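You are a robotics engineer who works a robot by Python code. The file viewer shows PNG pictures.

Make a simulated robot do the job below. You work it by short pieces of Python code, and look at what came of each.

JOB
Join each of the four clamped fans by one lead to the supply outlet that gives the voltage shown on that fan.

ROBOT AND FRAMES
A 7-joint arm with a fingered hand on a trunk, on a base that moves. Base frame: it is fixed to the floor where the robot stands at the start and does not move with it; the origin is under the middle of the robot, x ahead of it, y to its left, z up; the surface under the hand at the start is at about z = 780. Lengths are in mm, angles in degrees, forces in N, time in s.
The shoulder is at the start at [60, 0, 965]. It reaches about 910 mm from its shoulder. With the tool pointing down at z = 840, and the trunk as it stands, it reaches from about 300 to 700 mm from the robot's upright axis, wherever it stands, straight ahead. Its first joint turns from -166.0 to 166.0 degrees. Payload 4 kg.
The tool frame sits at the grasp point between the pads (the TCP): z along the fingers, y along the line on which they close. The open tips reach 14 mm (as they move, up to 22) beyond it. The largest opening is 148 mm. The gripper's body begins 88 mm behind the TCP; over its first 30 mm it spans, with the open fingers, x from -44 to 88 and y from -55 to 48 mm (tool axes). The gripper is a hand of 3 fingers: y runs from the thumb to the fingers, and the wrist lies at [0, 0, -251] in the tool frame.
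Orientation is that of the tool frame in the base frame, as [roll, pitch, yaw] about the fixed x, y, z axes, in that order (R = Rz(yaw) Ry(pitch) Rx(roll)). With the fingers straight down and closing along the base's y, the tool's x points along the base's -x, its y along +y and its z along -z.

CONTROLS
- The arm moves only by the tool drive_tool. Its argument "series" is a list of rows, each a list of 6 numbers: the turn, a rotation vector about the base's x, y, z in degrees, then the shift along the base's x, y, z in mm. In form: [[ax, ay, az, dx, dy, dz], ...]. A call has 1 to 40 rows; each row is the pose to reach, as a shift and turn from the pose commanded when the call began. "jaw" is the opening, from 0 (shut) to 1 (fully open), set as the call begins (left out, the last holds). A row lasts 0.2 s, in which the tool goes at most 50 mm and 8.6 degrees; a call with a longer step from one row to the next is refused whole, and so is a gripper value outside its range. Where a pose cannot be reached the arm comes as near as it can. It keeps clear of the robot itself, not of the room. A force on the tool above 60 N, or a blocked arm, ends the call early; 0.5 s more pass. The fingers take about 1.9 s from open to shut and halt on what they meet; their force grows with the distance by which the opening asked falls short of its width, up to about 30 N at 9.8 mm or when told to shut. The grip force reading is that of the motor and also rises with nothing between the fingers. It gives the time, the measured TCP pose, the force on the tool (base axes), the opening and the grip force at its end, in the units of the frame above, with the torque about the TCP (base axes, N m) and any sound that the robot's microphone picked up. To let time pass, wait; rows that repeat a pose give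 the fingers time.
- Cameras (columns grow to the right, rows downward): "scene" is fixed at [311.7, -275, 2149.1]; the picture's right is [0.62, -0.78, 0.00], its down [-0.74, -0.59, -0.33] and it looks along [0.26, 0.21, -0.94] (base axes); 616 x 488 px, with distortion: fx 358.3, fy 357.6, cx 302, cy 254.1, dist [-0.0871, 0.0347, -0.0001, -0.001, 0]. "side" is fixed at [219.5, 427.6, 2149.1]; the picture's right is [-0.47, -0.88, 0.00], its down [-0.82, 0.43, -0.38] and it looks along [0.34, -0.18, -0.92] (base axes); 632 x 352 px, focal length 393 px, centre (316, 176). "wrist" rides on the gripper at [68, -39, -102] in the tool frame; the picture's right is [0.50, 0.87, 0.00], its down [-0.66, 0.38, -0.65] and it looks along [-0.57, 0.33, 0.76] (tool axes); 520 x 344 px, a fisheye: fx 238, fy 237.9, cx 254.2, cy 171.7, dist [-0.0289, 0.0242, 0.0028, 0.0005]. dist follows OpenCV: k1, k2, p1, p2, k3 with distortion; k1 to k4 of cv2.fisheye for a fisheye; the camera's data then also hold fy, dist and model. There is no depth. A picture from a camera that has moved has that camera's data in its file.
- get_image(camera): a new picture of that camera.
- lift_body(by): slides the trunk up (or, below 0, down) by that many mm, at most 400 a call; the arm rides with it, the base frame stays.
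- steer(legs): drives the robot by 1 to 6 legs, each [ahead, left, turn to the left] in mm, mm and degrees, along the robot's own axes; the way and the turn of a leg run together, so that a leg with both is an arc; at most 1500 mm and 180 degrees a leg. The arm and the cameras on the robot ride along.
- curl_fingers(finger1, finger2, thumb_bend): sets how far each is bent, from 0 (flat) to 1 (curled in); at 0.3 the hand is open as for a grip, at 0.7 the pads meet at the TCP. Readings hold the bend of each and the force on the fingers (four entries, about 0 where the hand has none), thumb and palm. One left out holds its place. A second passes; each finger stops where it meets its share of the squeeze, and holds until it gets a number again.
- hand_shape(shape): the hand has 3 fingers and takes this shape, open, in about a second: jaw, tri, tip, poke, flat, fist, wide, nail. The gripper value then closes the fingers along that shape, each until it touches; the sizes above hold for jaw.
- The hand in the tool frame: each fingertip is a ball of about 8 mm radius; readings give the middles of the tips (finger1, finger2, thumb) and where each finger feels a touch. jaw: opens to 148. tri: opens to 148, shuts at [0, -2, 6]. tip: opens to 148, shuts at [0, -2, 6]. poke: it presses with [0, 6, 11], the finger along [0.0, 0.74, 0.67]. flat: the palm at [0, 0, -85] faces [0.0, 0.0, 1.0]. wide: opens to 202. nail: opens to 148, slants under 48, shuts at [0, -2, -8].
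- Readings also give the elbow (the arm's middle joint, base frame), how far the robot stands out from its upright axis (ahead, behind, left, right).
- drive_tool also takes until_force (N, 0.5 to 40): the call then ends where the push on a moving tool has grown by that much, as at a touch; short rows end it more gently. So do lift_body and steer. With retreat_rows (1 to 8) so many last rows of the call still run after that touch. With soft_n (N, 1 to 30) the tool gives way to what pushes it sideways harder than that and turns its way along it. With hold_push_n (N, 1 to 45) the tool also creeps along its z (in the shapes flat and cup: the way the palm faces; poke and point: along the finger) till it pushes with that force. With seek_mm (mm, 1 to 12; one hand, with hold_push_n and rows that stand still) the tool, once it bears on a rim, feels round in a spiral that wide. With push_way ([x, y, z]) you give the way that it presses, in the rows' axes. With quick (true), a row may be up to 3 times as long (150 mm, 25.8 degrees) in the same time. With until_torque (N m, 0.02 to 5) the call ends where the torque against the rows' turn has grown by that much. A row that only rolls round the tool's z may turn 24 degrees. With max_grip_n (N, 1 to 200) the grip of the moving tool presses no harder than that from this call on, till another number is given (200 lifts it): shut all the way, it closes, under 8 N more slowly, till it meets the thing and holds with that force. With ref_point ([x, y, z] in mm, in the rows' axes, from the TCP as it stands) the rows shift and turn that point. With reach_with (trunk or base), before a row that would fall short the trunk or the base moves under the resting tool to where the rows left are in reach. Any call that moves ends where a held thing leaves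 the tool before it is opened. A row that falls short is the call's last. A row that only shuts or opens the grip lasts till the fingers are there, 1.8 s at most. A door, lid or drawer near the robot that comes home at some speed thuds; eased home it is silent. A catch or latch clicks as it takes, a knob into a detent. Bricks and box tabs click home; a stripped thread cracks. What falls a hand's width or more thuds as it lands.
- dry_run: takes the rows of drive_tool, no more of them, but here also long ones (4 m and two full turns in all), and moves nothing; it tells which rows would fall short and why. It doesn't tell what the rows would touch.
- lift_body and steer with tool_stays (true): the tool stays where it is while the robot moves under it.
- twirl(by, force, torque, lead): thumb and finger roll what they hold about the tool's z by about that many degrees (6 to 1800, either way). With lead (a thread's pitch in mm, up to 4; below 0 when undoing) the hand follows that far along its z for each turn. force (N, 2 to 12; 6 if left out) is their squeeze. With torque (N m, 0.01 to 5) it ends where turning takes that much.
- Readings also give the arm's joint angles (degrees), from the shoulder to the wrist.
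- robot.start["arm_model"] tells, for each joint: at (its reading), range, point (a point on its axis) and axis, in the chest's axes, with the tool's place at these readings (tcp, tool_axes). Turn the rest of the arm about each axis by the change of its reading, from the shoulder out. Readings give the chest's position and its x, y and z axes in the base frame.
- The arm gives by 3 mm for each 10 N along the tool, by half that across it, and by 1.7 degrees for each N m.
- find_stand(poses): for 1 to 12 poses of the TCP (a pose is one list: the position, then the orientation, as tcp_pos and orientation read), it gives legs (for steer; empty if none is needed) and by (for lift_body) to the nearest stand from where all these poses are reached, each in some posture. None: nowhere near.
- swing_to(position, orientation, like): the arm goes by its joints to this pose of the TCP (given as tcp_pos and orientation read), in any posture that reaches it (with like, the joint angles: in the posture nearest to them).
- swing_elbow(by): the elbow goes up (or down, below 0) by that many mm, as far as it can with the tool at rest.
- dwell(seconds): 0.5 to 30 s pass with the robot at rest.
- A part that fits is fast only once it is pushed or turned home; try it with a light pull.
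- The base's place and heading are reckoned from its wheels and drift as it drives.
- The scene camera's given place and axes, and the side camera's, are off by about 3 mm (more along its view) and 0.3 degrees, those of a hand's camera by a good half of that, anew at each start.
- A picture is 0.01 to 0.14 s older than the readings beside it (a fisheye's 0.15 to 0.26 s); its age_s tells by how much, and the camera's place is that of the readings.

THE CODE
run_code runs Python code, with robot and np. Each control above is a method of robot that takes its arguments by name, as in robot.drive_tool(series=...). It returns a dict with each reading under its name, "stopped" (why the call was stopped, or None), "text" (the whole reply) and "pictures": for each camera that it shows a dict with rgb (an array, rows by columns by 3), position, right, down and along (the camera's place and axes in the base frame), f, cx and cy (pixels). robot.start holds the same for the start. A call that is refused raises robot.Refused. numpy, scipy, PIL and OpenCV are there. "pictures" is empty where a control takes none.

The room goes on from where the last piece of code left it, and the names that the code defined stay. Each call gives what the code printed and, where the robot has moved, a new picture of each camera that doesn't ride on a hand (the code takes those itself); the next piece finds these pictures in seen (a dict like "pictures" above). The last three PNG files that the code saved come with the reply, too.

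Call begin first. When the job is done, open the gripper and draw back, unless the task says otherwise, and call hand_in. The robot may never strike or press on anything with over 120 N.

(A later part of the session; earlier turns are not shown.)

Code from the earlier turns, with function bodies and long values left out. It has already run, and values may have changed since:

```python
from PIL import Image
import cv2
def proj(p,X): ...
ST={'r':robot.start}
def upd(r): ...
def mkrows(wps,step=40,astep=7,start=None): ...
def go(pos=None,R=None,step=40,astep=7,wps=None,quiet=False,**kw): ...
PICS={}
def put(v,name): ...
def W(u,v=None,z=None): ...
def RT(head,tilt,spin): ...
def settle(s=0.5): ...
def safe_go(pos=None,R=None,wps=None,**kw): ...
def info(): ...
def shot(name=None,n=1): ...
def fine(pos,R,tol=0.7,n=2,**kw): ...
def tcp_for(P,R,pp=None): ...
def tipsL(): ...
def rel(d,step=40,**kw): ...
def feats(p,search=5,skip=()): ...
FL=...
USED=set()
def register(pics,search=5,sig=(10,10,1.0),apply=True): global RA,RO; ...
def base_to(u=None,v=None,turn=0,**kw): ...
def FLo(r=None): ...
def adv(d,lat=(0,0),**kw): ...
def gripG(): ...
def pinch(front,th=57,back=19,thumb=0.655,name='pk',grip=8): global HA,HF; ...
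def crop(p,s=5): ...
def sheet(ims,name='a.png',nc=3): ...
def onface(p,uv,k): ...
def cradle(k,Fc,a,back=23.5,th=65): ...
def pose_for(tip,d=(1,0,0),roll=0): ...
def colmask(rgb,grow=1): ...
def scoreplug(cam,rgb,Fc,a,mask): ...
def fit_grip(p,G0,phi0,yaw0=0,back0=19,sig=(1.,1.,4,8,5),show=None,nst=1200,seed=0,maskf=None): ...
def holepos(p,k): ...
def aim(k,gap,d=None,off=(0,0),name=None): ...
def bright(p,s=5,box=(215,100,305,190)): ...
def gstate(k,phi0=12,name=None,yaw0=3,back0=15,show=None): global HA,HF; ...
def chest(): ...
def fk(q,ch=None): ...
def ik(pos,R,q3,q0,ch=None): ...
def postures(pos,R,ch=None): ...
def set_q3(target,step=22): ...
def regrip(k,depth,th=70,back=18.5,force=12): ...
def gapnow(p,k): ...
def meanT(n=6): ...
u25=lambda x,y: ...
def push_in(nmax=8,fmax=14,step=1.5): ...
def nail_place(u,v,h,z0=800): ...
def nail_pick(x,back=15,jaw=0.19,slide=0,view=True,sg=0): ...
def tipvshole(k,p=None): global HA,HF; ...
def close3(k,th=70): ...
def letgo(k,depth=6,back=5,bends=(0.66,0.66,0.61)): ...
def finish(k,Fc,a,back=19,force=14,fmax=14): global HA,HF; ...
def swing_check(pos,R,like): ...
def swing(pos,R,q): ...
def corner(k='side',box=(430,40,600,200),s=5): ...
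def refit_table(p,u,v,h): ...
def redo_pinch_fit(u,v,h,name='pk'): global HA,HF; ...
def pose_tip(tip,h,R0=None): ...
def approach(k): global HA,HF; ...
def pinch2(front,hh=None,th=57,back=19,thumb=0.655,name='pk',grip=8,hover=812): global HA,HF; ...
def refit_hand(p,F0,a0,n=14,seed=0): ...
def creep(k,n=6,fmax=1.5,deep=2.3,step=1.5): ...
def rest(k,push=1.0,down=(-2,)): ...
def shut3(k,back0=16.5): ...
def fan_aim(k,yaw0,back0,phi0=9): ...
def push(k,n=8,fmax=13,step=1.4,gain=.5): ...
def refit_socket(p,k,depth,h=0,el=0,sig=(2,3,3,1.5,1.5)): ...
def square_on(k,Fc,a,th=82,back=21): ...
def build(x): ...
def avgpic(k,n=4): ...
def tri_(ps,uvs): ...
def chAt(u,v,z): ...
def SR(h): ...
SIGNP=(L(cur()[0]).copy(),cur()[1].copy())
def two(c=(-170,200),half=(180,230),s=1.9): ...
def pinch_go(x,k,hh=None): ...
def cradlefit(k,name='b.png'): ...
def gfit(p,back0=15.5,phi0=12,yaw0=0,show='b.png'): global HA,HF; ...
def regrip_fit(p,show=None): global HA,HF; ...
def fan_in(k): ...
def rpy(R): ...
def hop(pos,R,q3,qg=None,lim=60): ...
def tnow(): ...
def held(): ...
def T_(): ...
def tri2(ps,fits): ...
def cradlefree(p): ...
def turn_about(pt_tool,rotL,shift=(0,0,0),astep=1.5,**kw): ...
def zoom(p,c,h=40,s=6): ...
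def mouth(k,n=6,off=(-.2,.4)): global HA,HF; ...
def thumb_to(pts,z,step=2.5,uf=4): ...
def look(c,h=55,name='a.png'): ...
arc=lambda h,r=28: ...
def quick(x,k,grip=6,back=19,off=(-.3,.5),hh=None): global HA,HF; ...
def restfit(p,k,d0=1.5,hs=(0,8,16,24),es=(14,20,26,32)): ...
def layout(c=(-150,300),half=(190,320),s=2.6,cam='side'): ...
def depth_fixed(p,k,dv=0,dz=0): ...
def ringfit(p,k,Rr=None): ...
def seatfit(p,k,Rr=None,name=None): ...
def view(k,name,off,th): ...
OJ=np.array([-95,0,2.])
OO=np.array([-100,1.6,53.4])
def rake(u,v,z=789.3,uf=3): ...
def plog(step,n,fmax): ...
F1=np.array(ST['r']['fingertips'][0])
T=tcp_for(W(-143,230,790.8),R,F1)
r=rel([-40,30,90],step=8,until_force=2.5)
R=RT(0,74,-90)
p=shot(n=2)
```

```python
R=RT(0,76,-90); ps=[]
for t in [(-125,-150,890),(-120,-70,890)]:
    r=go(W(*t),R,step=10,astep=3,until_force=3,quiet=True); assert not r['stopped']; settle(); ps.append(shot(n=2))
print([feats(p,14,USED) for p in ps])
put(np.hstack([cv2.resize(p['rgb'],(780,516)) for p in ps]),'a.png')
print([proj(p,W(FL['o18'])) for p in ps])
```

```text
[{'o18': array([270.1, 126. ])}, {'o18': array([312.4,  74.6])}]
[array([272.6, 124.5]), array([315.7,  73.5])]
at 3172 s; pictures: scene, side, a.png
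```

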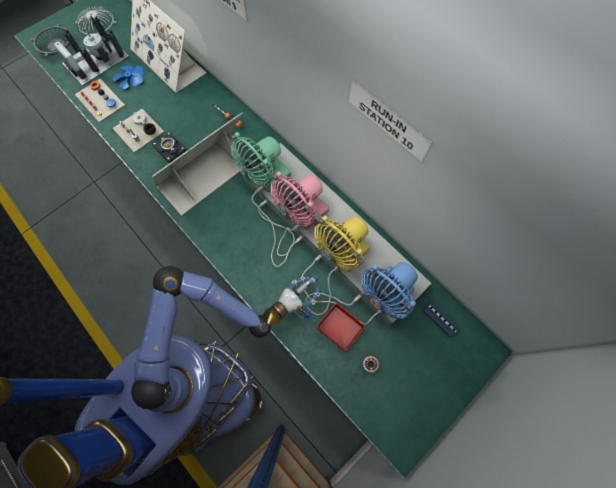

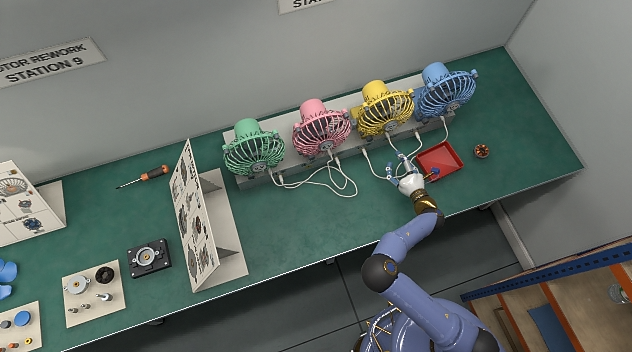

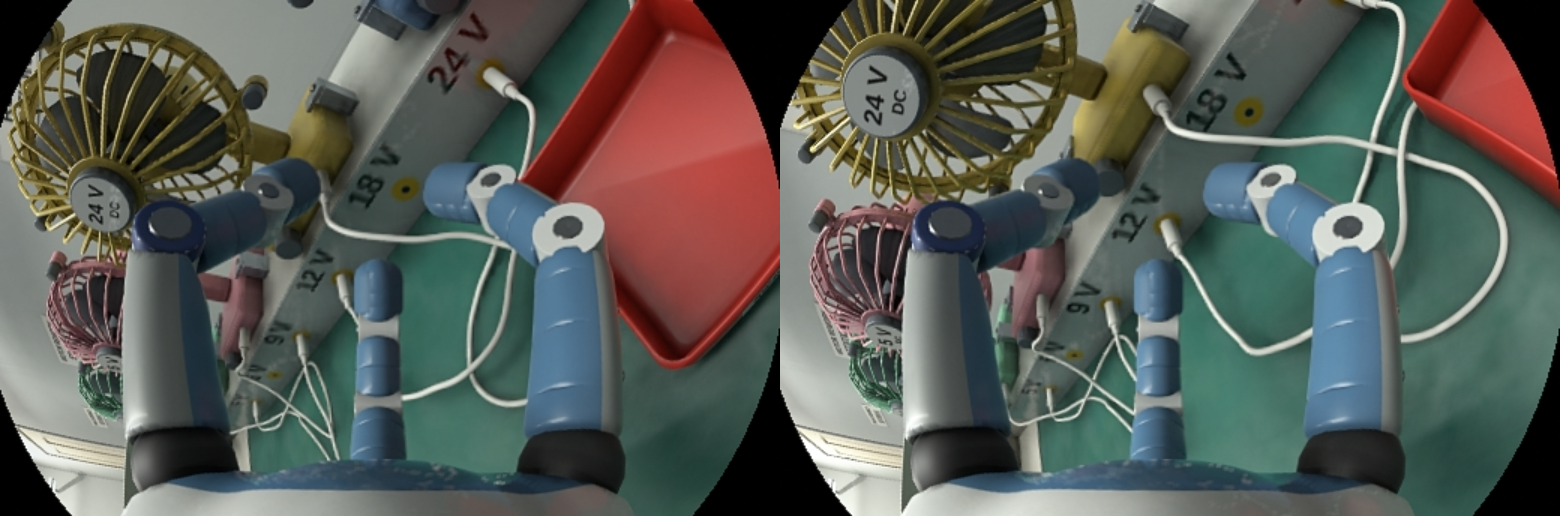

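```python
register(ps,search=8,sig=(10,10,.3))
pj=view('jY','vjY',OJ,82); refit_socket(pj,'jY',8.5); a=np.array(Image.open('a.png'))
po=view('o24','vo24',OO,74); c=seatfit(po,'o24')
pj=view('jB','vjB',OJ,82); refit_socket(pj,'jB',8.5); b=np.array(Image.open('a.png'))
put(np.hstack([a,b]),'a.png'); put(np.hstack([cv2.resize(c,(600,600)),cv2.resize(pj['rgb'],(907,600))]),'b.png'); info()
```

```text
reg ['o6', 'o18', 'o6', 'o18'] [3.08, 4.06, 0.06] res med/max 0.22 0.92
socket refit depth,head,elev,dv,dz [ 8.  -0.5  3.5  0.1  1.8] 68 0.17
o24 ring [-0.3  1.2 10.9] 43 0.15 plug [ 7.1 -0.3  1.1 -0.   0. ] 62 0.26 all [np.float64(6.9), np.float64(7.0), np.float64(7.1)]
socket refit depth,head,elev,dv,dz [ 7.7 -1.   2.1  1.2  0.1] 25 0.2
L tcp [ -79.3 -313.4  873. ] elbow [-401.3  -26.1 1041.1] wrist [-327.9 -312.8  907.5] q [5.4, 81.4, -64.2, 89.3, -13.8, -79.8, -114.5] base [-54.6, 57.3, -0.1]
at 3195 s; pictures: scene, side, a.png, b.png
```

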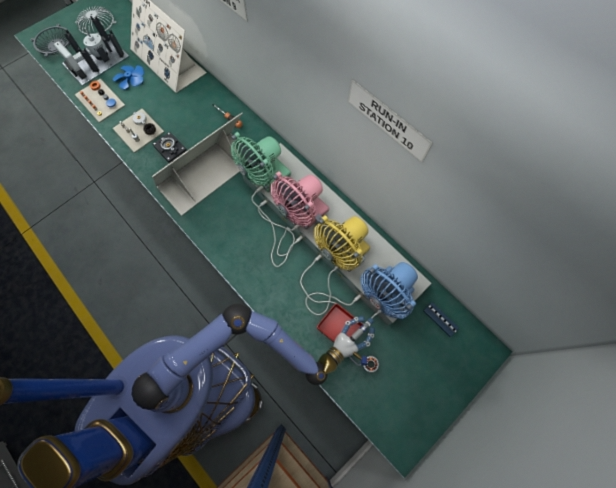

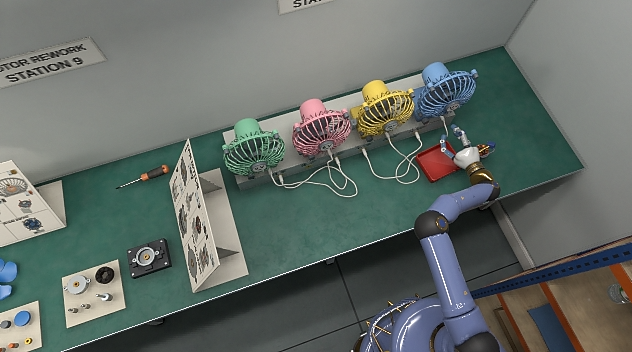

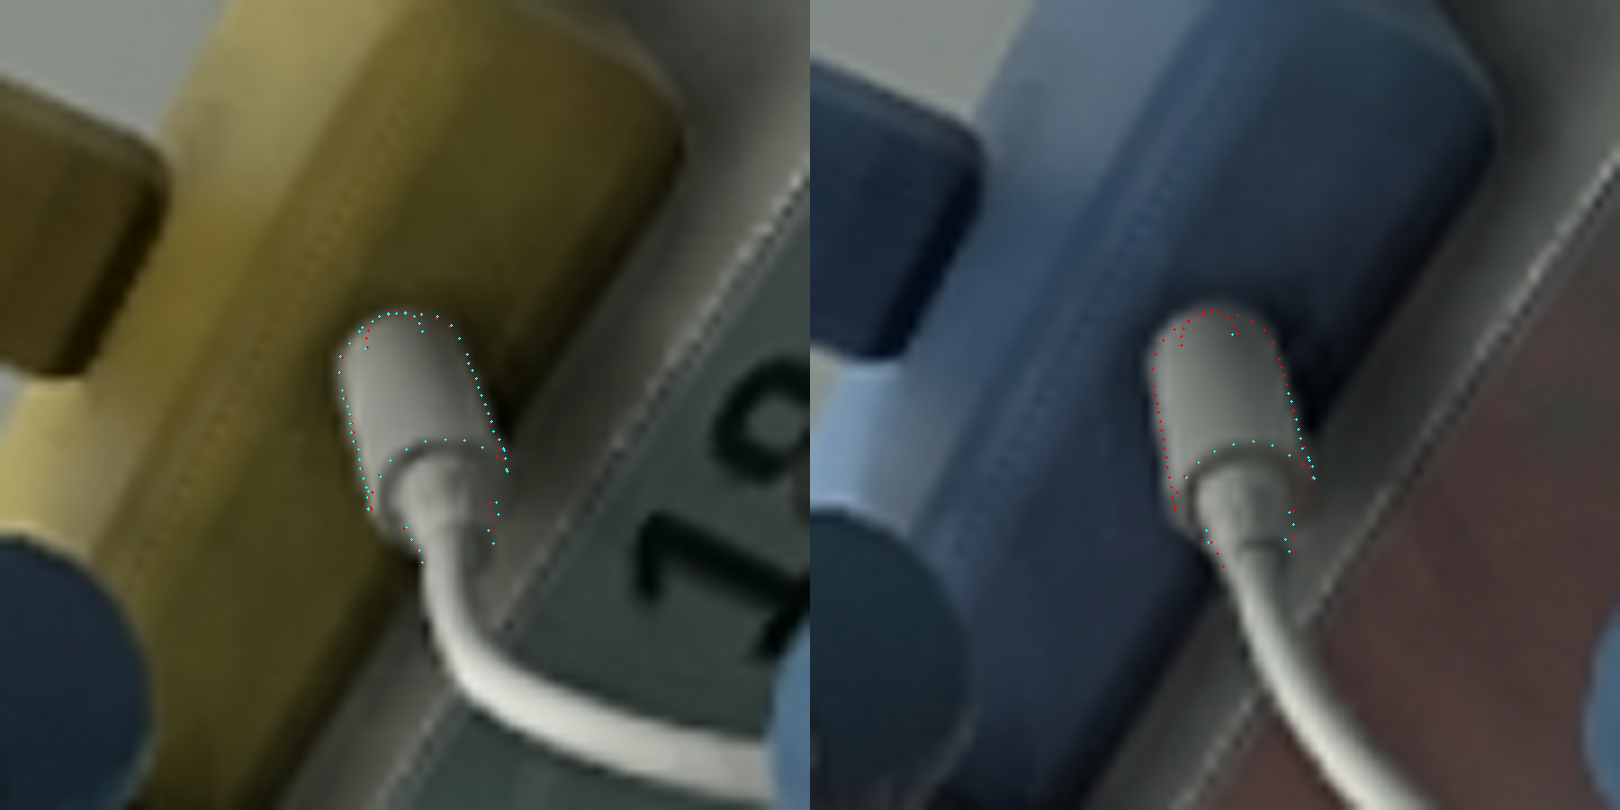

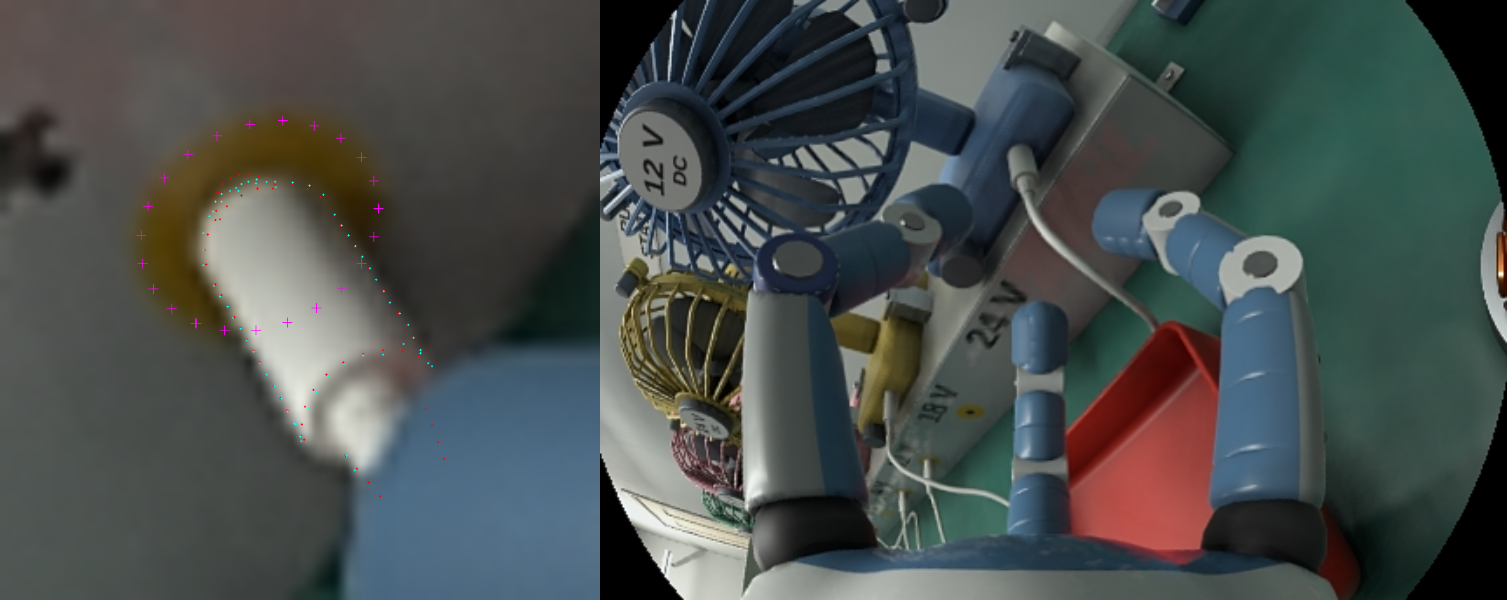

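```python
def crop(p,k,s=10,h=40):
    c=proj(p,W(FL[k])); M=np.array([[s,0,h*s-c[0]*s],[0,s,h*s-c[1]*s]])
    g=cv2.warpAffine(p['rgb'],M,(2*h*s,2*h*s),flags=cv2.INTER_CUBIC); return g
def crop0(p,s=10,h=42,c=(242,92)):
    M=np.array([[s,0,h*s-c[0]*s],[0,s,h*s-c[1]*s]],float); return cv2.warpAffine(p['rgb'],M,(2*h*s,2*h*s),flags=cv2.INTER_CUBIC)
def edges(g):
    g=np.log(cv2.GaussianBlur(g.astype(np.float32).sum(2),(0,0),5)+30); return np.hypot(cv2.Sobel(g,cv2.CV_32F,1,0),cv2.Sobel(g,cv2.CV_32F,0,1))
ims={k:crop0(PICS['v'+k]) for k in('jG','jP','jY','jB')}
E={k:edges(v) for k,v in ims.items()}
def shift(a,b,box,m=45):
    x0,y0,x1,y1=box; t=a[y0:y1,x0:x1]; r=cv2.matchTemplate(b[max(0,y0-m):y1+m,max(0,x0-m):x1+m],t,cv2.TM_CCOEFF_NORMED); _,v,_,l=cv2.minMaxLoc(r); return (l[0]-min(m,x0),l[1]-min(m,y0),round(v,2))
put(np.hstack([cv2.resize(ims[k],(420,420)) for k in ims]),'a.png'); put(ims['jY'],'b.png')
```

```text
at 3195 s; pictures: a.png, b.png
```

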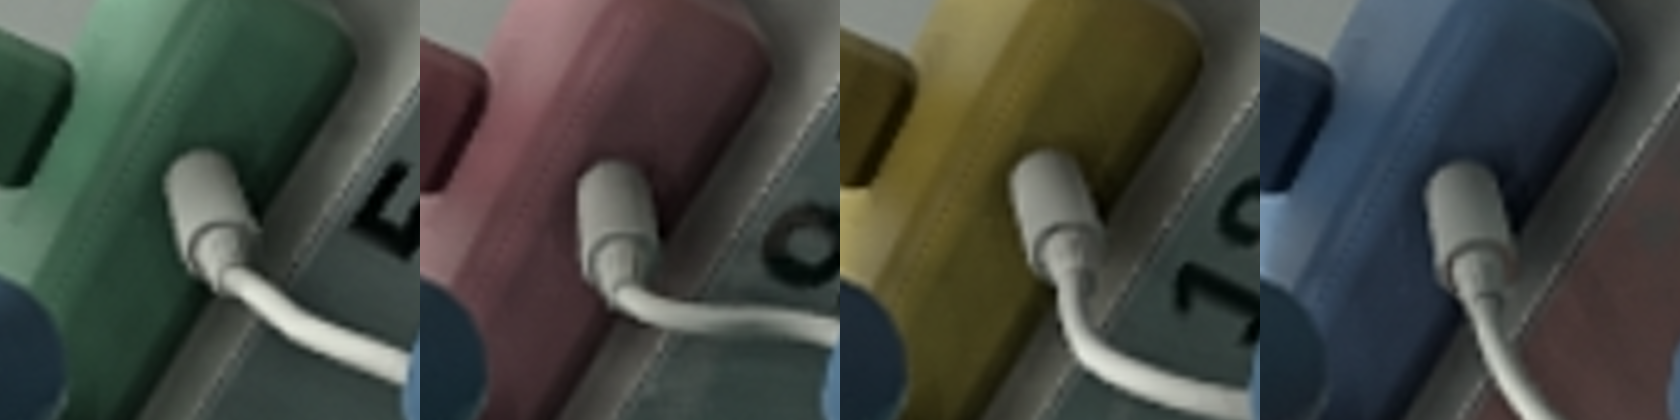

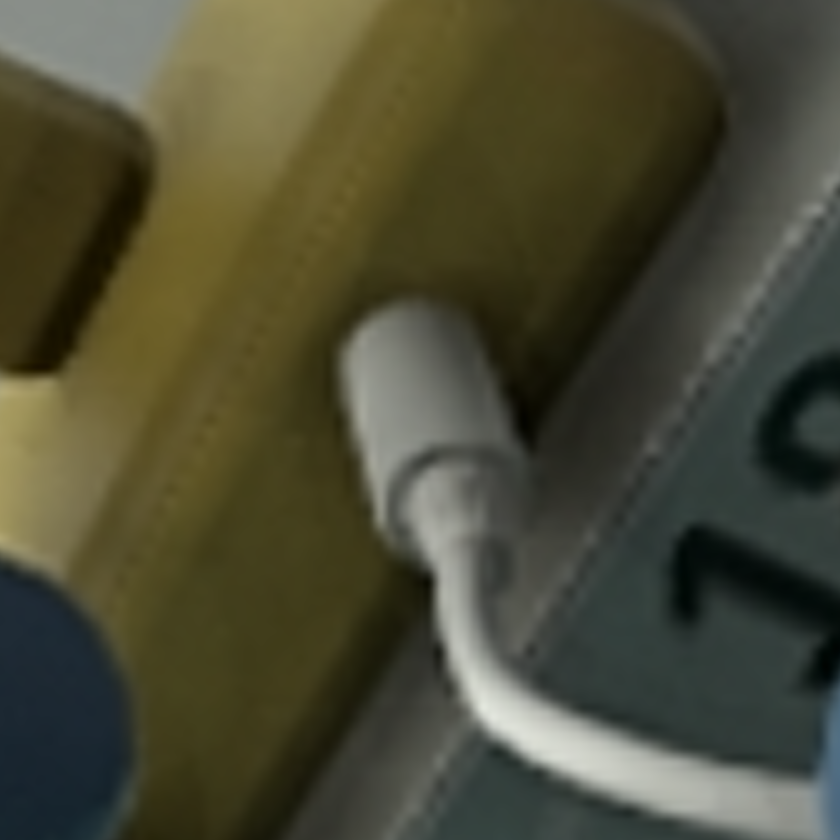

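```python
for k in('jG','jP','jB'):
    print(k,'corner',shift(E['jY'],E[k],(620,46,770,240)),'stand',shift(E['jY'],E[k],(46,90,190,400)),'plug front',shift(E['jY'],E[k],(325,275,490,385)),'rear',shift(E['jY'],E[k],(370,430,520,530)))
p=PICS['vjY']; print((proj(p,W(np.array(FL['jY'])+[-1,0,0]))-proj(p,W(FL['jY'])))*10)
```

```text
jG corner (-13, 0, 0.93) stand (-3, 0, 0.98) plug front (-11, 1, 0.93) rear (-11, -4, 0.83)
jP corner (-24, 19, 0.92) stand (-14, 11, 0.98) plug front (-26, 21, 0.94) rear (-45, 18, 0.51)
jB corner (-10, 20, 0.92) stand (-3, 10, 0.99) plug front (-9, 22, 0.94) rear (-17, 35, 0.7)
[0.9 4.6]
at 3195 s; pictures: none, as the robot has not moved
```

```python
names={'o5':'v1','o9':'vo9','o12':'vo12','o24':'vo24'}
imo={k:crop0(PICS[n],s=14,h=24,c=(280,104)) for k,n in names.items()}
def ringc(g):
    g=g.astype(np.float32); Y=((g[...,0]+g[...,1])/2-g[...,2])/np.maximum(g.sum(2)/3,20); return cv2.GaussianBlur(np.clip(Y,.15,.7),(0,0),3)
def plugm(g):
    g=g[...,2].astype(np.float32); lo=np.percentile(g,30); hi=np.percentile(g,96); return cv2.GaussianBlur(np.clip((g-lo)/(hi-lo),0,1),(0,0),2)
put(np.hstack([cv2.resize(imo[k],(420,420)) for k in imo]),'a.png'); put(np.hstack([imo['o12'],(ringc(imo['o12'])*255)[...,None].repeat(3,2).astype(np.uint8)]),'b.png')
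```

```text
at 3195 s; pictures: a.png, b.png
```

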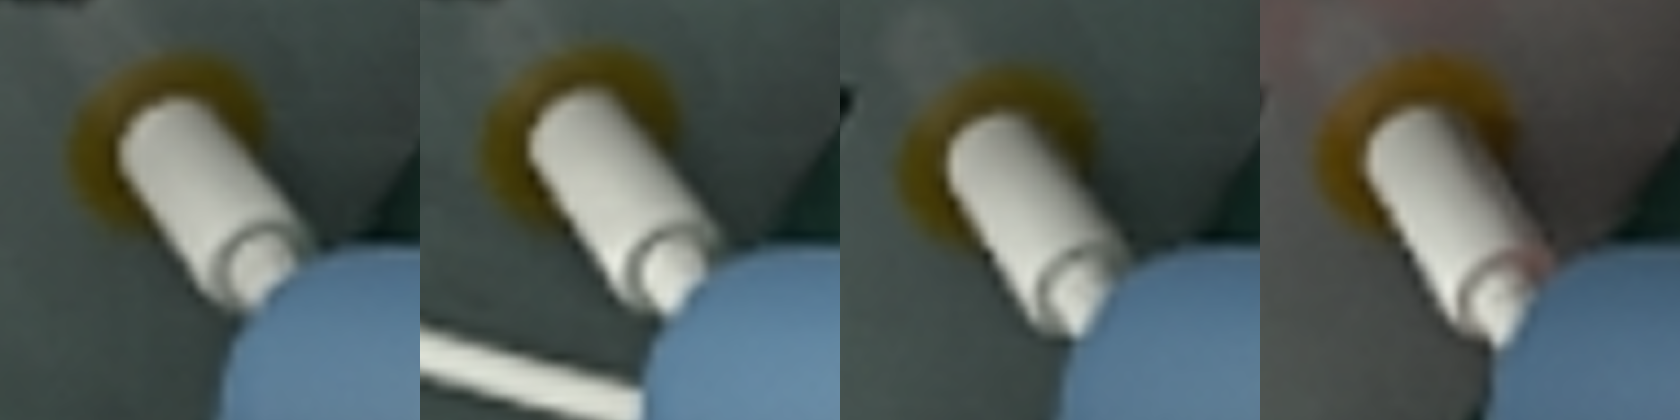

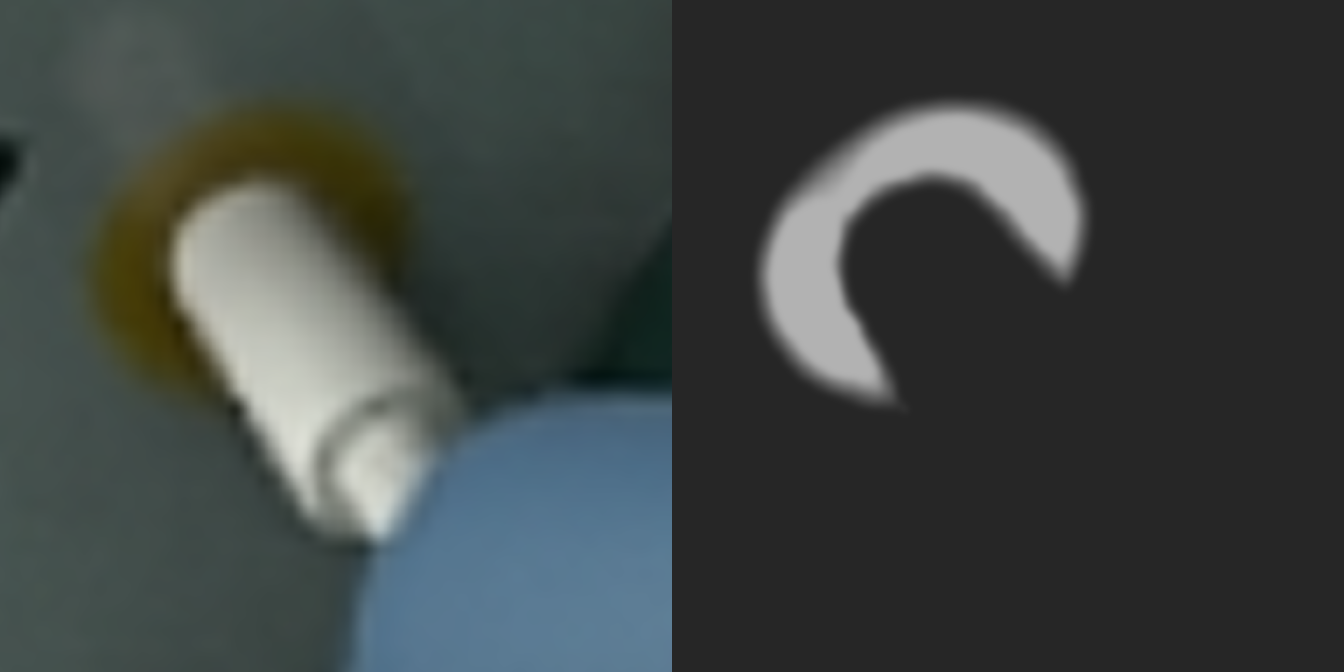

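```python
res={}
for k in('o24','o12'):
    for j,(off,th) in enumerate([((-72,105,72),78),((-85,-75,70),66)]):
        p=view(k,'w%s%d'%(k,j),np.array(off,float),th)
        try: res[k,j]=seatfit(p,k,Rr=11.0)
        except Exception as e: print(k,j,e); res[k,j]=np.zeros((784,784,3),np.uint8)
put(cv2.resize(np.vstack([np.hstack([res[k,j] for k in('o24','o12')]) for j in(0,1)]),None,fx=.7,fy=.7,interpolation=cv2.INTER_AREA),'a.png'); info()
```

```text
o24 ring [-0.1 -0.3 11. ] 44 0.13 plug [ 8.5 -1.1  3.3  0.   0. ] 64 0.24 all [np.float64(5.4), np.float64(8.5), np.float64(8.6)]
o24 ring [ 2. -0. 11.] 42 0.19 plug [ 8.8  0.7  0.9 -0.   0. ] 43 0.22 all [np.float64(3.9), np.float64(8.8), np.float64(8.8)]
Traceback (most recent call last):
  File "code460", line 4, in <module>
    p=view(k,'w%s%d'%(k,j),np.array(off,float),th)
  File "code422", line 3, in view
    r=go(wps=[(W(-115,pl[1],max(pl[2],885)),cur()[1]),(W(-115,tl[1],max(tl[2],885)),R),(T,R)],step=12,astep=3,until_force=3,quiet=True)
  File "code3", line 30, in go
    assert len(rows)<=40,len(rows)
           ^^^^^^^^^^^^^
AssertionError: 41
at 3220 s; pictures: scene, side
```

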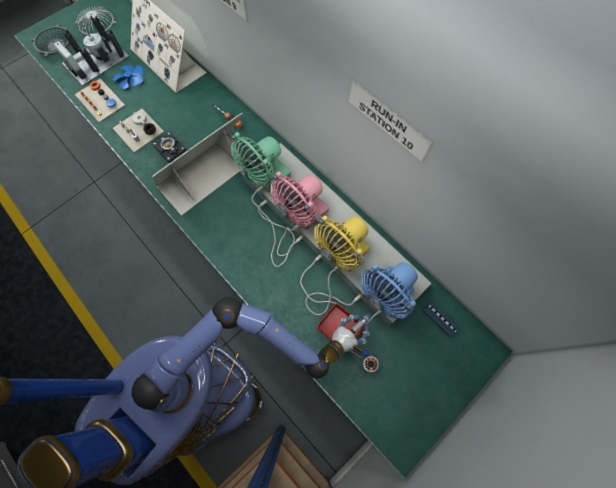

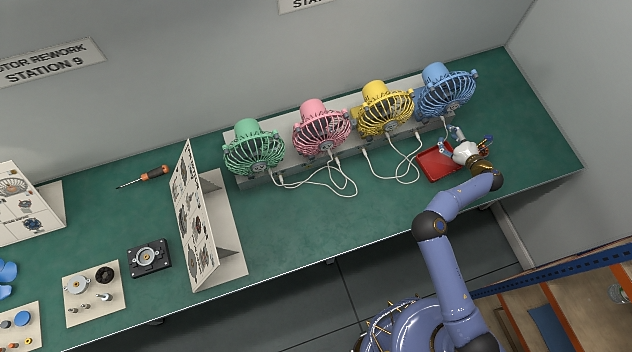

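```python
k='o12'
for j,(off,th) in reversed(list(enumerate([((-72,105,72),78),((-85,-75,70),66)]))):
    p=view(k,'w%s%d'%(k,j),np.array(off,float),th)
    try: res[k,j]=seatfit(p,k,Rr=11.0)
    except Exception as e: print(k,j,e); res[k,j]=np.zeros((784,784,3),np.uint8)
put(cv2.resize(np.vstack([np.hstack([res[k,j] for k in('o24','o12')]) for j in(0,1)]),None,fx=.7,fy=.7,interpolation=cv2.INTER_AREA),'a.png'); info()
```

```text
o12 ring [ 0.2 -0.5 11. ] 42 0.18 plug [ 8.9  0.8  0.7 -0.   0. ] 43 0.17 all [np.float64(4.2), np.float64(8.9), np.float64(8.9)]
o12 ring [-2.6 -0.7 11.1] 45 0.15 plug [ 8.1  0.5  0.7 -0.   0. ] 67 0.24 all [np.float64(6.3), np.float64(8.1), np.float64(8.5)]
L tcp [-72.  105.6 881. ] elbow [-563.3  273.9 1065.1] wrist [-317.4  105.7  934. ] q [-56.0, 77.3, -68.1, 108.9, 4.1, -41.0, -113.7] base [-54.6, 57.3, -0.1]
at 3245 s; pictures: scene, side, a.png
```

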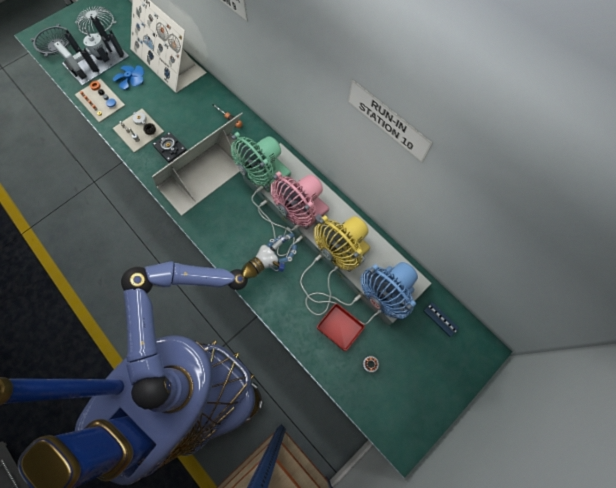

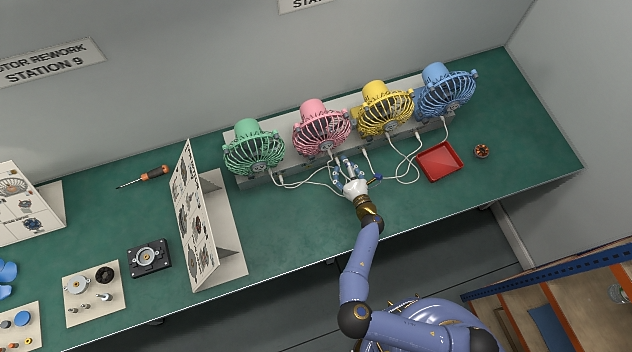

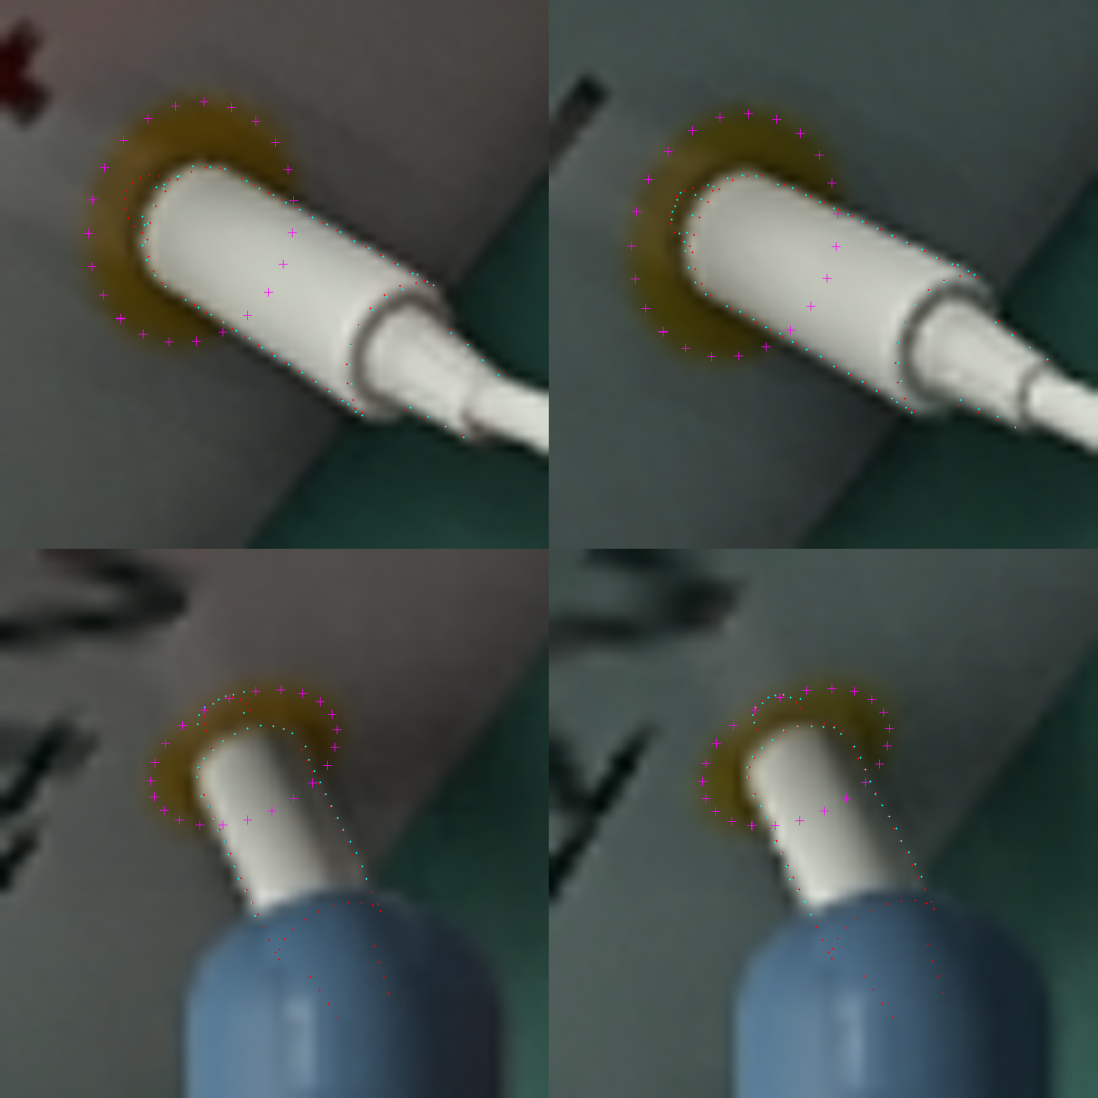

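```python
r=rel([-70,-20,50],step=8,until_force=3); assert not r['stopped']
r=rel([-30,-130,60],step=15,until_force=4); info()
print(ST['r']['text']); print(chest())
print([ (j['range']) for j in robot.start['arm_model']['joints']] if 'joints' in robot.start['arm_model'] else robot.start['arm_model'])
```

```text
t 3248.8 pos [610.5, 63.2, 932.5] ori [-102.2, -0.4, -98.4] F [0.1, -0.5, -0.3] w 36.4 gf 0.1 stop: None
t 3255.1 pos [559.5, -61.0, 991.7] ori [-102.2, -0.4, -98.4] F [0.0, 0.4, 0.1] w 36.4 gf 0.0 stop: None
L tcp [-172.4  -44.   991.7] elbow [-556.6  218.6 1177. ] wrist [-417.7  -43.9 1044.7] q [-50.4, 58.5, -82.5, 134.0, -21.6, -65.9, -113.7] base [-54.6, 57.3, -0.1]
time_s: 3255.1
tcp_pos: [559.5, -61.0, 991.7]
orientation: [-102.2, -0.4, -98.4]
wrist_force: [0.0, 0.4, 0.1]
wrist_torque: [-0.03, 0.01, 0.0]
grip_width: 36.4
grip_force: 0.0
shape: fingers
bend: [0.6, 0.6, 0.57]
finger forces: [0.0, 0.1, 0.0, 0.0, 0.0, 0.0]
fingertips: [[24.2, 14.3, 6.1], [-23.0, 13.2, 6.6], [0.5, -32.0, 5.8]]
joint angles: [-50.4, 58.5, -82.5, 134.0, -21.6, -65.9, -113.7]
elbow: [218.1, 255.3, 1177.0]
joints allow a turn about the tool's z of: [350.0, -120.0]
trunk travel left (down, up): [-442.0, 148.0]
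robot x, y, heading: [-54.6, 57.3, -0.1]
stands out: [641.0, 329.0, 316.0, 313.0]
chest position: [-55.6, 57.8, 1004.8]
chest axes: [[1.0, -0.0084, -0.0001], [0.0084, 1.0, -0.0001], [0.0001, 0.0001, 1.0]]
(array([ -55.6,   57.8, 1004.8]), array([[ 1.,  0.,  0.],
       [-0.,  1.,  0.],
       [-0., -0.,  1.]]))
{'at': [-52.57, -17.85, -63.9, 100.85, -15.99, 87.34, -99.47], 'range': [[-164.0, 164.0], [-84.0, 118.0], [-147.0, 147.0], [2.0, 147.0], [-164.0, 164.0], [-115.0, 115.0], [-172.0, 172.0]], 'point': [[60.0, 0.0, -161.7], [60.0, 0.0, 0.2], [41.2, -24.6, 96.3], [32.6, -89.7, 325.5], [134.6, -116.9, 355.7], [351.3, -152.9, 345.5], [351.3, -152.9, 275.5]], 'axis': [[0.0, 0.0, -1.0], [-0.7941, 0.6078, 0.0], [-0.1863, -0.2434, 0.9519], [0.1702, 0.9462, 0.2753], [0.9854, -0.1637, -0.0468], [0.1639, 0.9865, 0.0002], [-0.0002, 0.0002, -1.0]], 'slides': [False, False, False, False, False, False, False], 'tcp': [351.2, -152.8, 94.8], 'tool_axes': [[-1.0, -0.0006, 0.0002], [-0.0006, 1.0, 0.0002], [-0.0002, 0.0002, -1.0]]}
at 3255 s; pictures: scene, side
```

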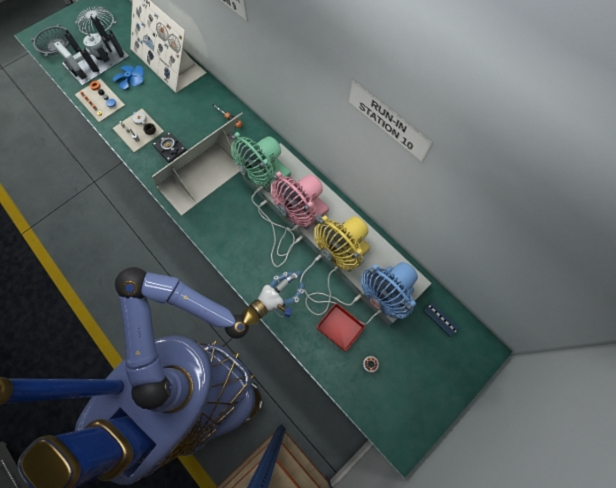

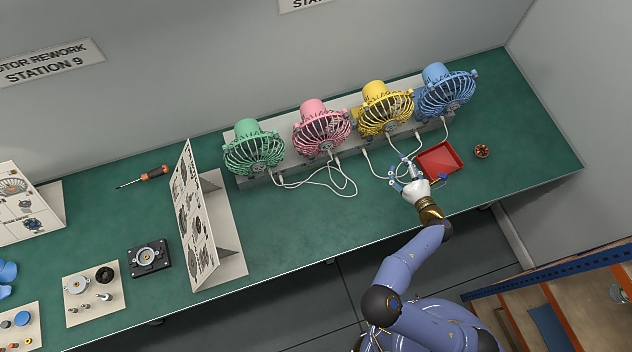

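```python
r=upd(robot.lift_body(by=140)); info(); print(chest()[0],ST['r']['trunk travel left (down, up)'])
cz=chest()[0][2]; CH=(W(-660,510,cz),chest()[1])
path=[((-92,592,1180),RT(-90,-28,-90)),((-92,592,1026),RT(-90,-28,-90)),((-90,612,1051),SR(-90)),((-175,605,1051),SR(-88)),((-210,570,1051),SR(-65)),((-230,520,1051),SR(-35)),((-210,470,1051),SR(-3)),((-140,390,1051),SR(-3)),((-148,385,1025),SR(-2)),((-110,385,1150),SR(-2))]
for q3 in(-60,-30,0,30):
    q=np.array([-20,20,q3,80,0,90,-30.]); print('q3',q3)
    for pos,R in path:
        q,e=ik(W(*pos),R,q3,q,CH); print('  ',np.round(q),round(e,1))
```

```text
L tcp [-173.4  -43.7 1131.4] elbow [-556.1  219.3 1319. ] wrist [-418.8  -43.6 1184.4] q [-50.4, 58.3, -82.2, 134.1, -21.4, -65.8, -114.2] base [-54.6, 57.3, -0.1]
[ -54.6   58.4 1146. ] [-582.0, 8.0]
q3 -60
   [ -22.   38.  -60.   74.   58.   98. -116.] 0.0
   [ -25.   50.  -60.   89.   68.   86. -132.] 0.0
   [ -29.   47.  -60.   87.   61.   82. -124.] 0.0
   [ -37.   32.  -60.  107.   52.   72. -129.] 0.0
   [ -33.   33.  -60.  107.   45.   79. -151.] 0.0
   [ -29.   36.  -60.  102.   35.   85. -180.] 0.0
   [ -26.   43.  -60.   93.   28.   86. -210.] 0.0
   [  -8.   56.  -60.   69.   34.   97. -216.] 0.0
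   [  -9.   57.  -60.   73.   35.   93. -218.] 0.0
   [   3.   57.  -60.   40.   36.  117. -211.] 0.0
q3 -30
   [  -6.   30.  -30.   74.   42.   88. -108.] 0.0
   [  -8.   38.  -30.   89.   49.   71. -123.] 0.0
   [ -12.   35.  -30.   87.   42.   70. -113.] 0.0
   [ -16.   22.  -30.  107.   38.   62. -118.] 0.0
   [ -12.   23.  -30.  107.   31.   70. -140.] 0.0
   [  -9.   26.  -30.  102.   21.   77. -167.] 0.0
   [  -8.   32.  -30.   93.   11.   81. -195.] 0.0
   [   5.   46.  -30.   69.   14.   91. -202.] 0.0
   [   5.   46.  -30.   73.   14.   87. -204.] 0.0
   [  11.   51.  -30.   40.   15.  113. -201.] 0.0
q3 0
   [  13.   27.    0.   74.   28.   82. -100.] 0.0
   [  13.   35.    0.   89.   32.   62. -112.] 0.0
   [   8.   32.    0.   87.   25.   63. -102.] 0.0
   [   9.   20.    0.  107.   27.   57. -108.] 0.0
   [  12.   20.    0.  107.   21.   66. -130.] 0.0
   [  15.   23.    0.  102.   11.   74. -156.] 0.0
   [  14.   29.    0.   93.   -1.   80. -183.] 0.0
   [  21.   43.    0.   69.   -4.   90. -190.] 0.0
   [  22.   43.    0.   73.   -4.   85. -191.] 0.0
   [  21.   49.    0.   40.   -4.  113. -192.] 0.0
q3 30
   [ 32.  30.  30.  74.  14.  79. -90.] 0.0
   [ 34.  38.  30.  89.  12.  57. -98.] 0.0
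   [ 29.  35.  30.  87.   6.  60. -89.] 0.0
   [ 33.  22.  30. 107.  14.  54. -98.] 0.0
   [  37.   23.   30.  107.   10.   63. -120.] 0.0
   [  38.   26.   30.  102.   -0.   73. -146.] 0.0
   [  36.   32.   30.   93.  -14.   81. -171.] 0.0
   [  38.   46.   30.   69.  -21.   93. -178.] 0.0
   [  39.   46.   30.   73.  -22.   89. -178.] 0.0
   [  32.   51.   30.   40.  -24.  115. -183.] 0.0
at 3257 s; pictures: scene, side
```

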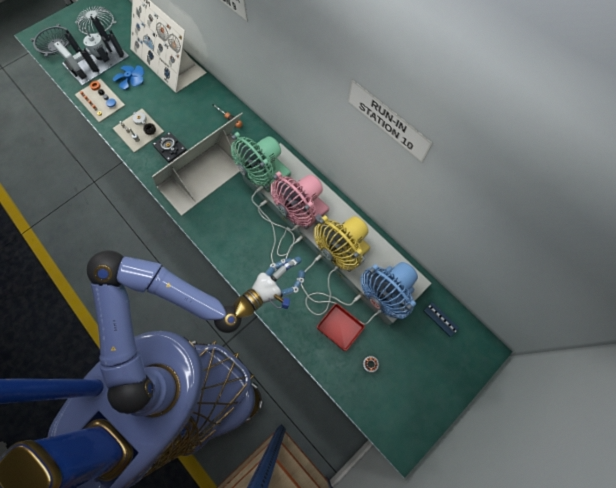

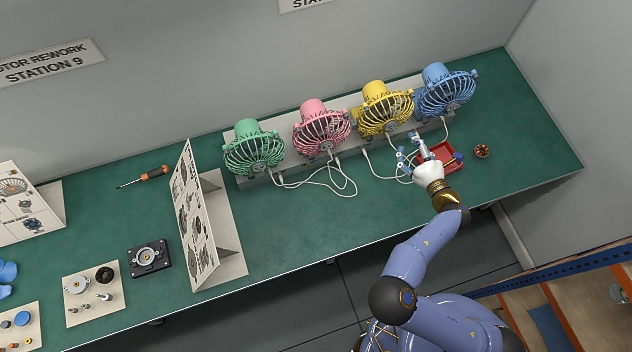

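```python
for q3 in(-75,-60):
    q=np.array([-22,38,q3,74,-122,-98,64.]); print('q3',q3)
    for pos,R in path:
        q,e=ik(W(*pos),R,q3,q,CH); print('  ',np.round(q),round(e,1))
wps=[(W(-240,-60,1130),RT(0,45,-90)),(W(-290,-60,1130),RT(0,5,-90))]
print(robot.dry_run(series=mkrows(wps,30,5))['text'])
safe_go(wps=wps,step=30,astep=5); info()
```

```text
q3 -75
   [ -27.   46.  -75.   74. -112. -106.   60.] 0.0
   [ -30.   61.  -75.   89. -100.  -97.   45.] 0.0
   [ -35.   57.  -75.   87. -107.  -93.   52.] 0.0
   [ -44.   43.  -75.  107. -118.  -83.   45.] 0.0
   [ -41.   44.  -75.  107. -126.  -88.   21.] 0.0
   [ -36.   47.  -75.  102. -135.  -92.  -10.] 0.0
   [ -32.   53.  -75.   93. -141.  -93.  -40.] 0.0
   [ -12.   64.  -75.   69. -134. -103.  -43.] 0.0
   [ -13.   66.  -75.   73. -133.  -99.  -46.] 0.0
   [   1.   62.  -75.   40. -132. -121.  -35.] 0.0
q3 -60
   [ -22.   38.  -60.   74. -122.  -98.   64.] 0.0
   [ -25.   50.  -60.   89. -112.  -86.   48.] 0.0
   [ -29.   47.  -60.   87. -119.  -82.   56.] 0.0
   [ -37.   32.  -60.  107. -128.  -72.   51.] 0.0
   [ -33.   33.  -60.  107. -135.  -79.   29.] 0.0
   [ -29.   36.  -60.  102. -145.  -85.   -0.] 0.0
   [ -26.   43.  -60.   93. -152.  -86.  -30.] 0.0
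   [  -8.   56.  -60.   69. -146.  -97.  -36.] 0.0
   [  -9.   57.  -60.   73. -145.  -93.  -38.] 0.0
   [   3.   57.  -60.   40. -144. -117.  -31.] 0.0
every row is in reach
fingertips at the last pose, as now bent (base frame): [[425.0, -82.0, 1123.0], [433.0, -35.0, 1123.0], [474.0, -65.0, 1127.0]]
t 3261.1 pos [440.3, -58.3, 1129.7] ori [-175.1, 0.2, -98.8] F [0.1, -0.3, 0.5] w 36.4 gf 0.1 stop: None
L tcp [-290.7  -58.8 1129.7] elbow [-548.   160.8 1370.8] wrist [-312.1  -59.6 1379.8] q [-42.2, 48.7, -93.4, 97.5, -127.6, -84.3, -47.6] base [-54.6, 57.3, -0.1]
at 3261 s; pictures: scene, side
```

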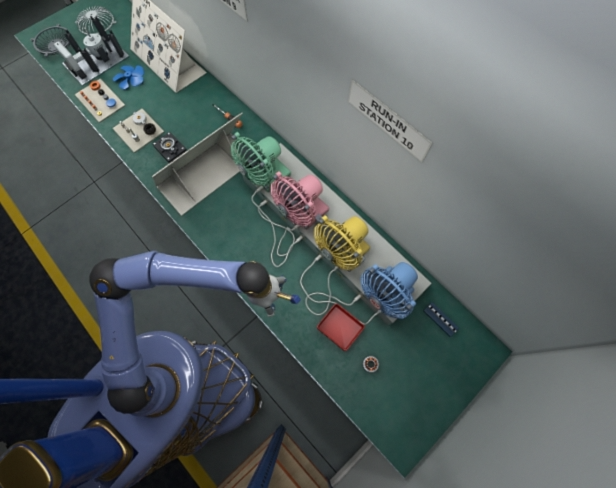

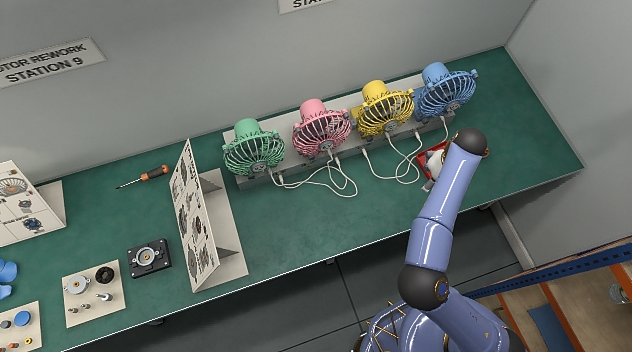

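```python
upd(robot.hand_shape(shape='jaw'))
safe_go(wps=[(W(-320,-20,1165),RT(-45,-10,-90)),(W(-340,40,1170),RT(-90,-28,-90))],step=30,astep=6,jaw=0.3,max_grip_n=10); info()
base_to(v=510,until_force=15); info(); print(ST['r']['stands out'])
```

```text
t 3266.0 pos [406.0, 44.6, 1170.3] ori [152.1, -0.2, 171.6] F [0.2, 0.4, 0.3] w 45.1 gf 0.0 stop: None
L tcp [-339.8   37.9 1170.3] elbow [-590.   123.8 1422.5] wrist [-338.9  -79.6 1392.1] q [-44.8, 34.8, -88.1, 101.6, -124.2, -98.7, 47.2] base [-54.6, 57.3, -0.1]
t 3277.0 pos [491.1, 563.5, 1170.2] ori [152.1, -0.3, 171.4] F [0.7, 0.3, 0.5] w 45.1 gf 0.0 stop: None
base L [-791.2  508.9    0. ] -1.1
L tcp [-332.   563.7 1170.2] elbow [-584.6  646.7 1421.8] wrist [-331.1  446.2 1392. ] q [-44.7, 34.9, -88.0, 101.5, -124.2, -98.8, 47.1] base [28.8, 576.9, -1.1]
[526.0, 335.0, 326.0, 322.0]
at 3277 s; pictures: scene, side
```

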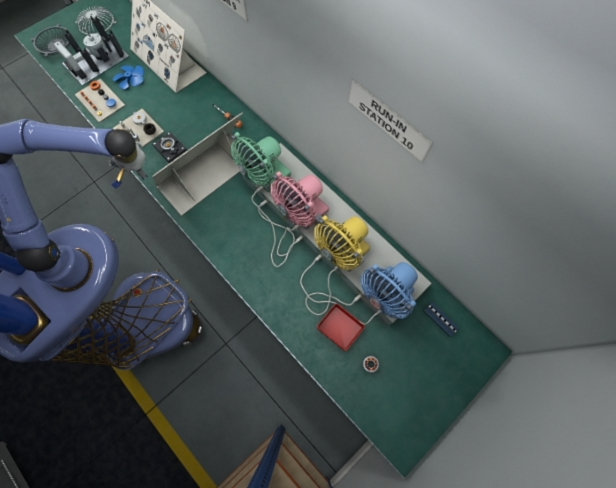

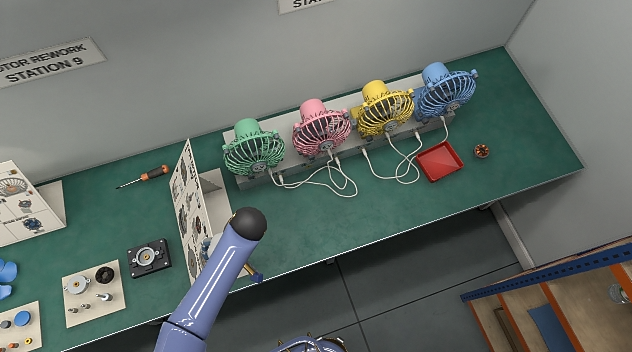

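```python
base_to(u=-668,v=510,until_force=15); info()
R=RT(-90,-28,-90)
safe_go(W(-130,550,1125),R,step=20,until_force=4); settle(); info()
p=shot('sg1',n=2); im=cv2.resize(p['rgb'],(1300,860),interpolation=cv2.INTER_CUBIC)
def mark(im,p,pts,s=2.5,col=(255,0,0)):
    for X in pts:
        uv=proj(p,W(*X)); cv2.drawMarker(im,tuple(np.int32((uv+.5)*s)),col,cv2.MARKER_CROSS,10,1)
mark(im,p,[(u,584,1050) for u in range(-303,117,35)]); put(im,'a.png')
```

```text
t 3280.3 pos [613.2, 546.7, 1170.8] ori [152.1, -0.3, 171.5] F [-1.7, 0.5, 0.3] w 45.1 gf 0.0 stop: None
base L [-662.4  509.9    0. ] -0.7
L tcp [-208.7  565.  1170.8] elbow [-459.   651.1 1420.2] wrist [-207.6  447.6 1392.6] q [-44.7, 34.9, -88.0, 101.5, -124.2, -98.8, 47.1] base [156.4, 559.0, -0.7]
t 3284.5 pos [690.2, 519.4, 1125.5] ori [152.1, -0.3, 171.5] F [0.5, 0.4, 0.4] w 45.1 gf 0.0 stop: None
L tcp [-128.3  549.6 1125.3] elbow [-383.2  633.1 1378.2] wrist [-127.2  432.1 1347.1] q [-27.1, 45.3, -73.9, 88.1, -115.8, -99.2, 47.5] base [156.3, 559.0, -0.7]
at 3285 s; pictures: scene, side, a.png
```

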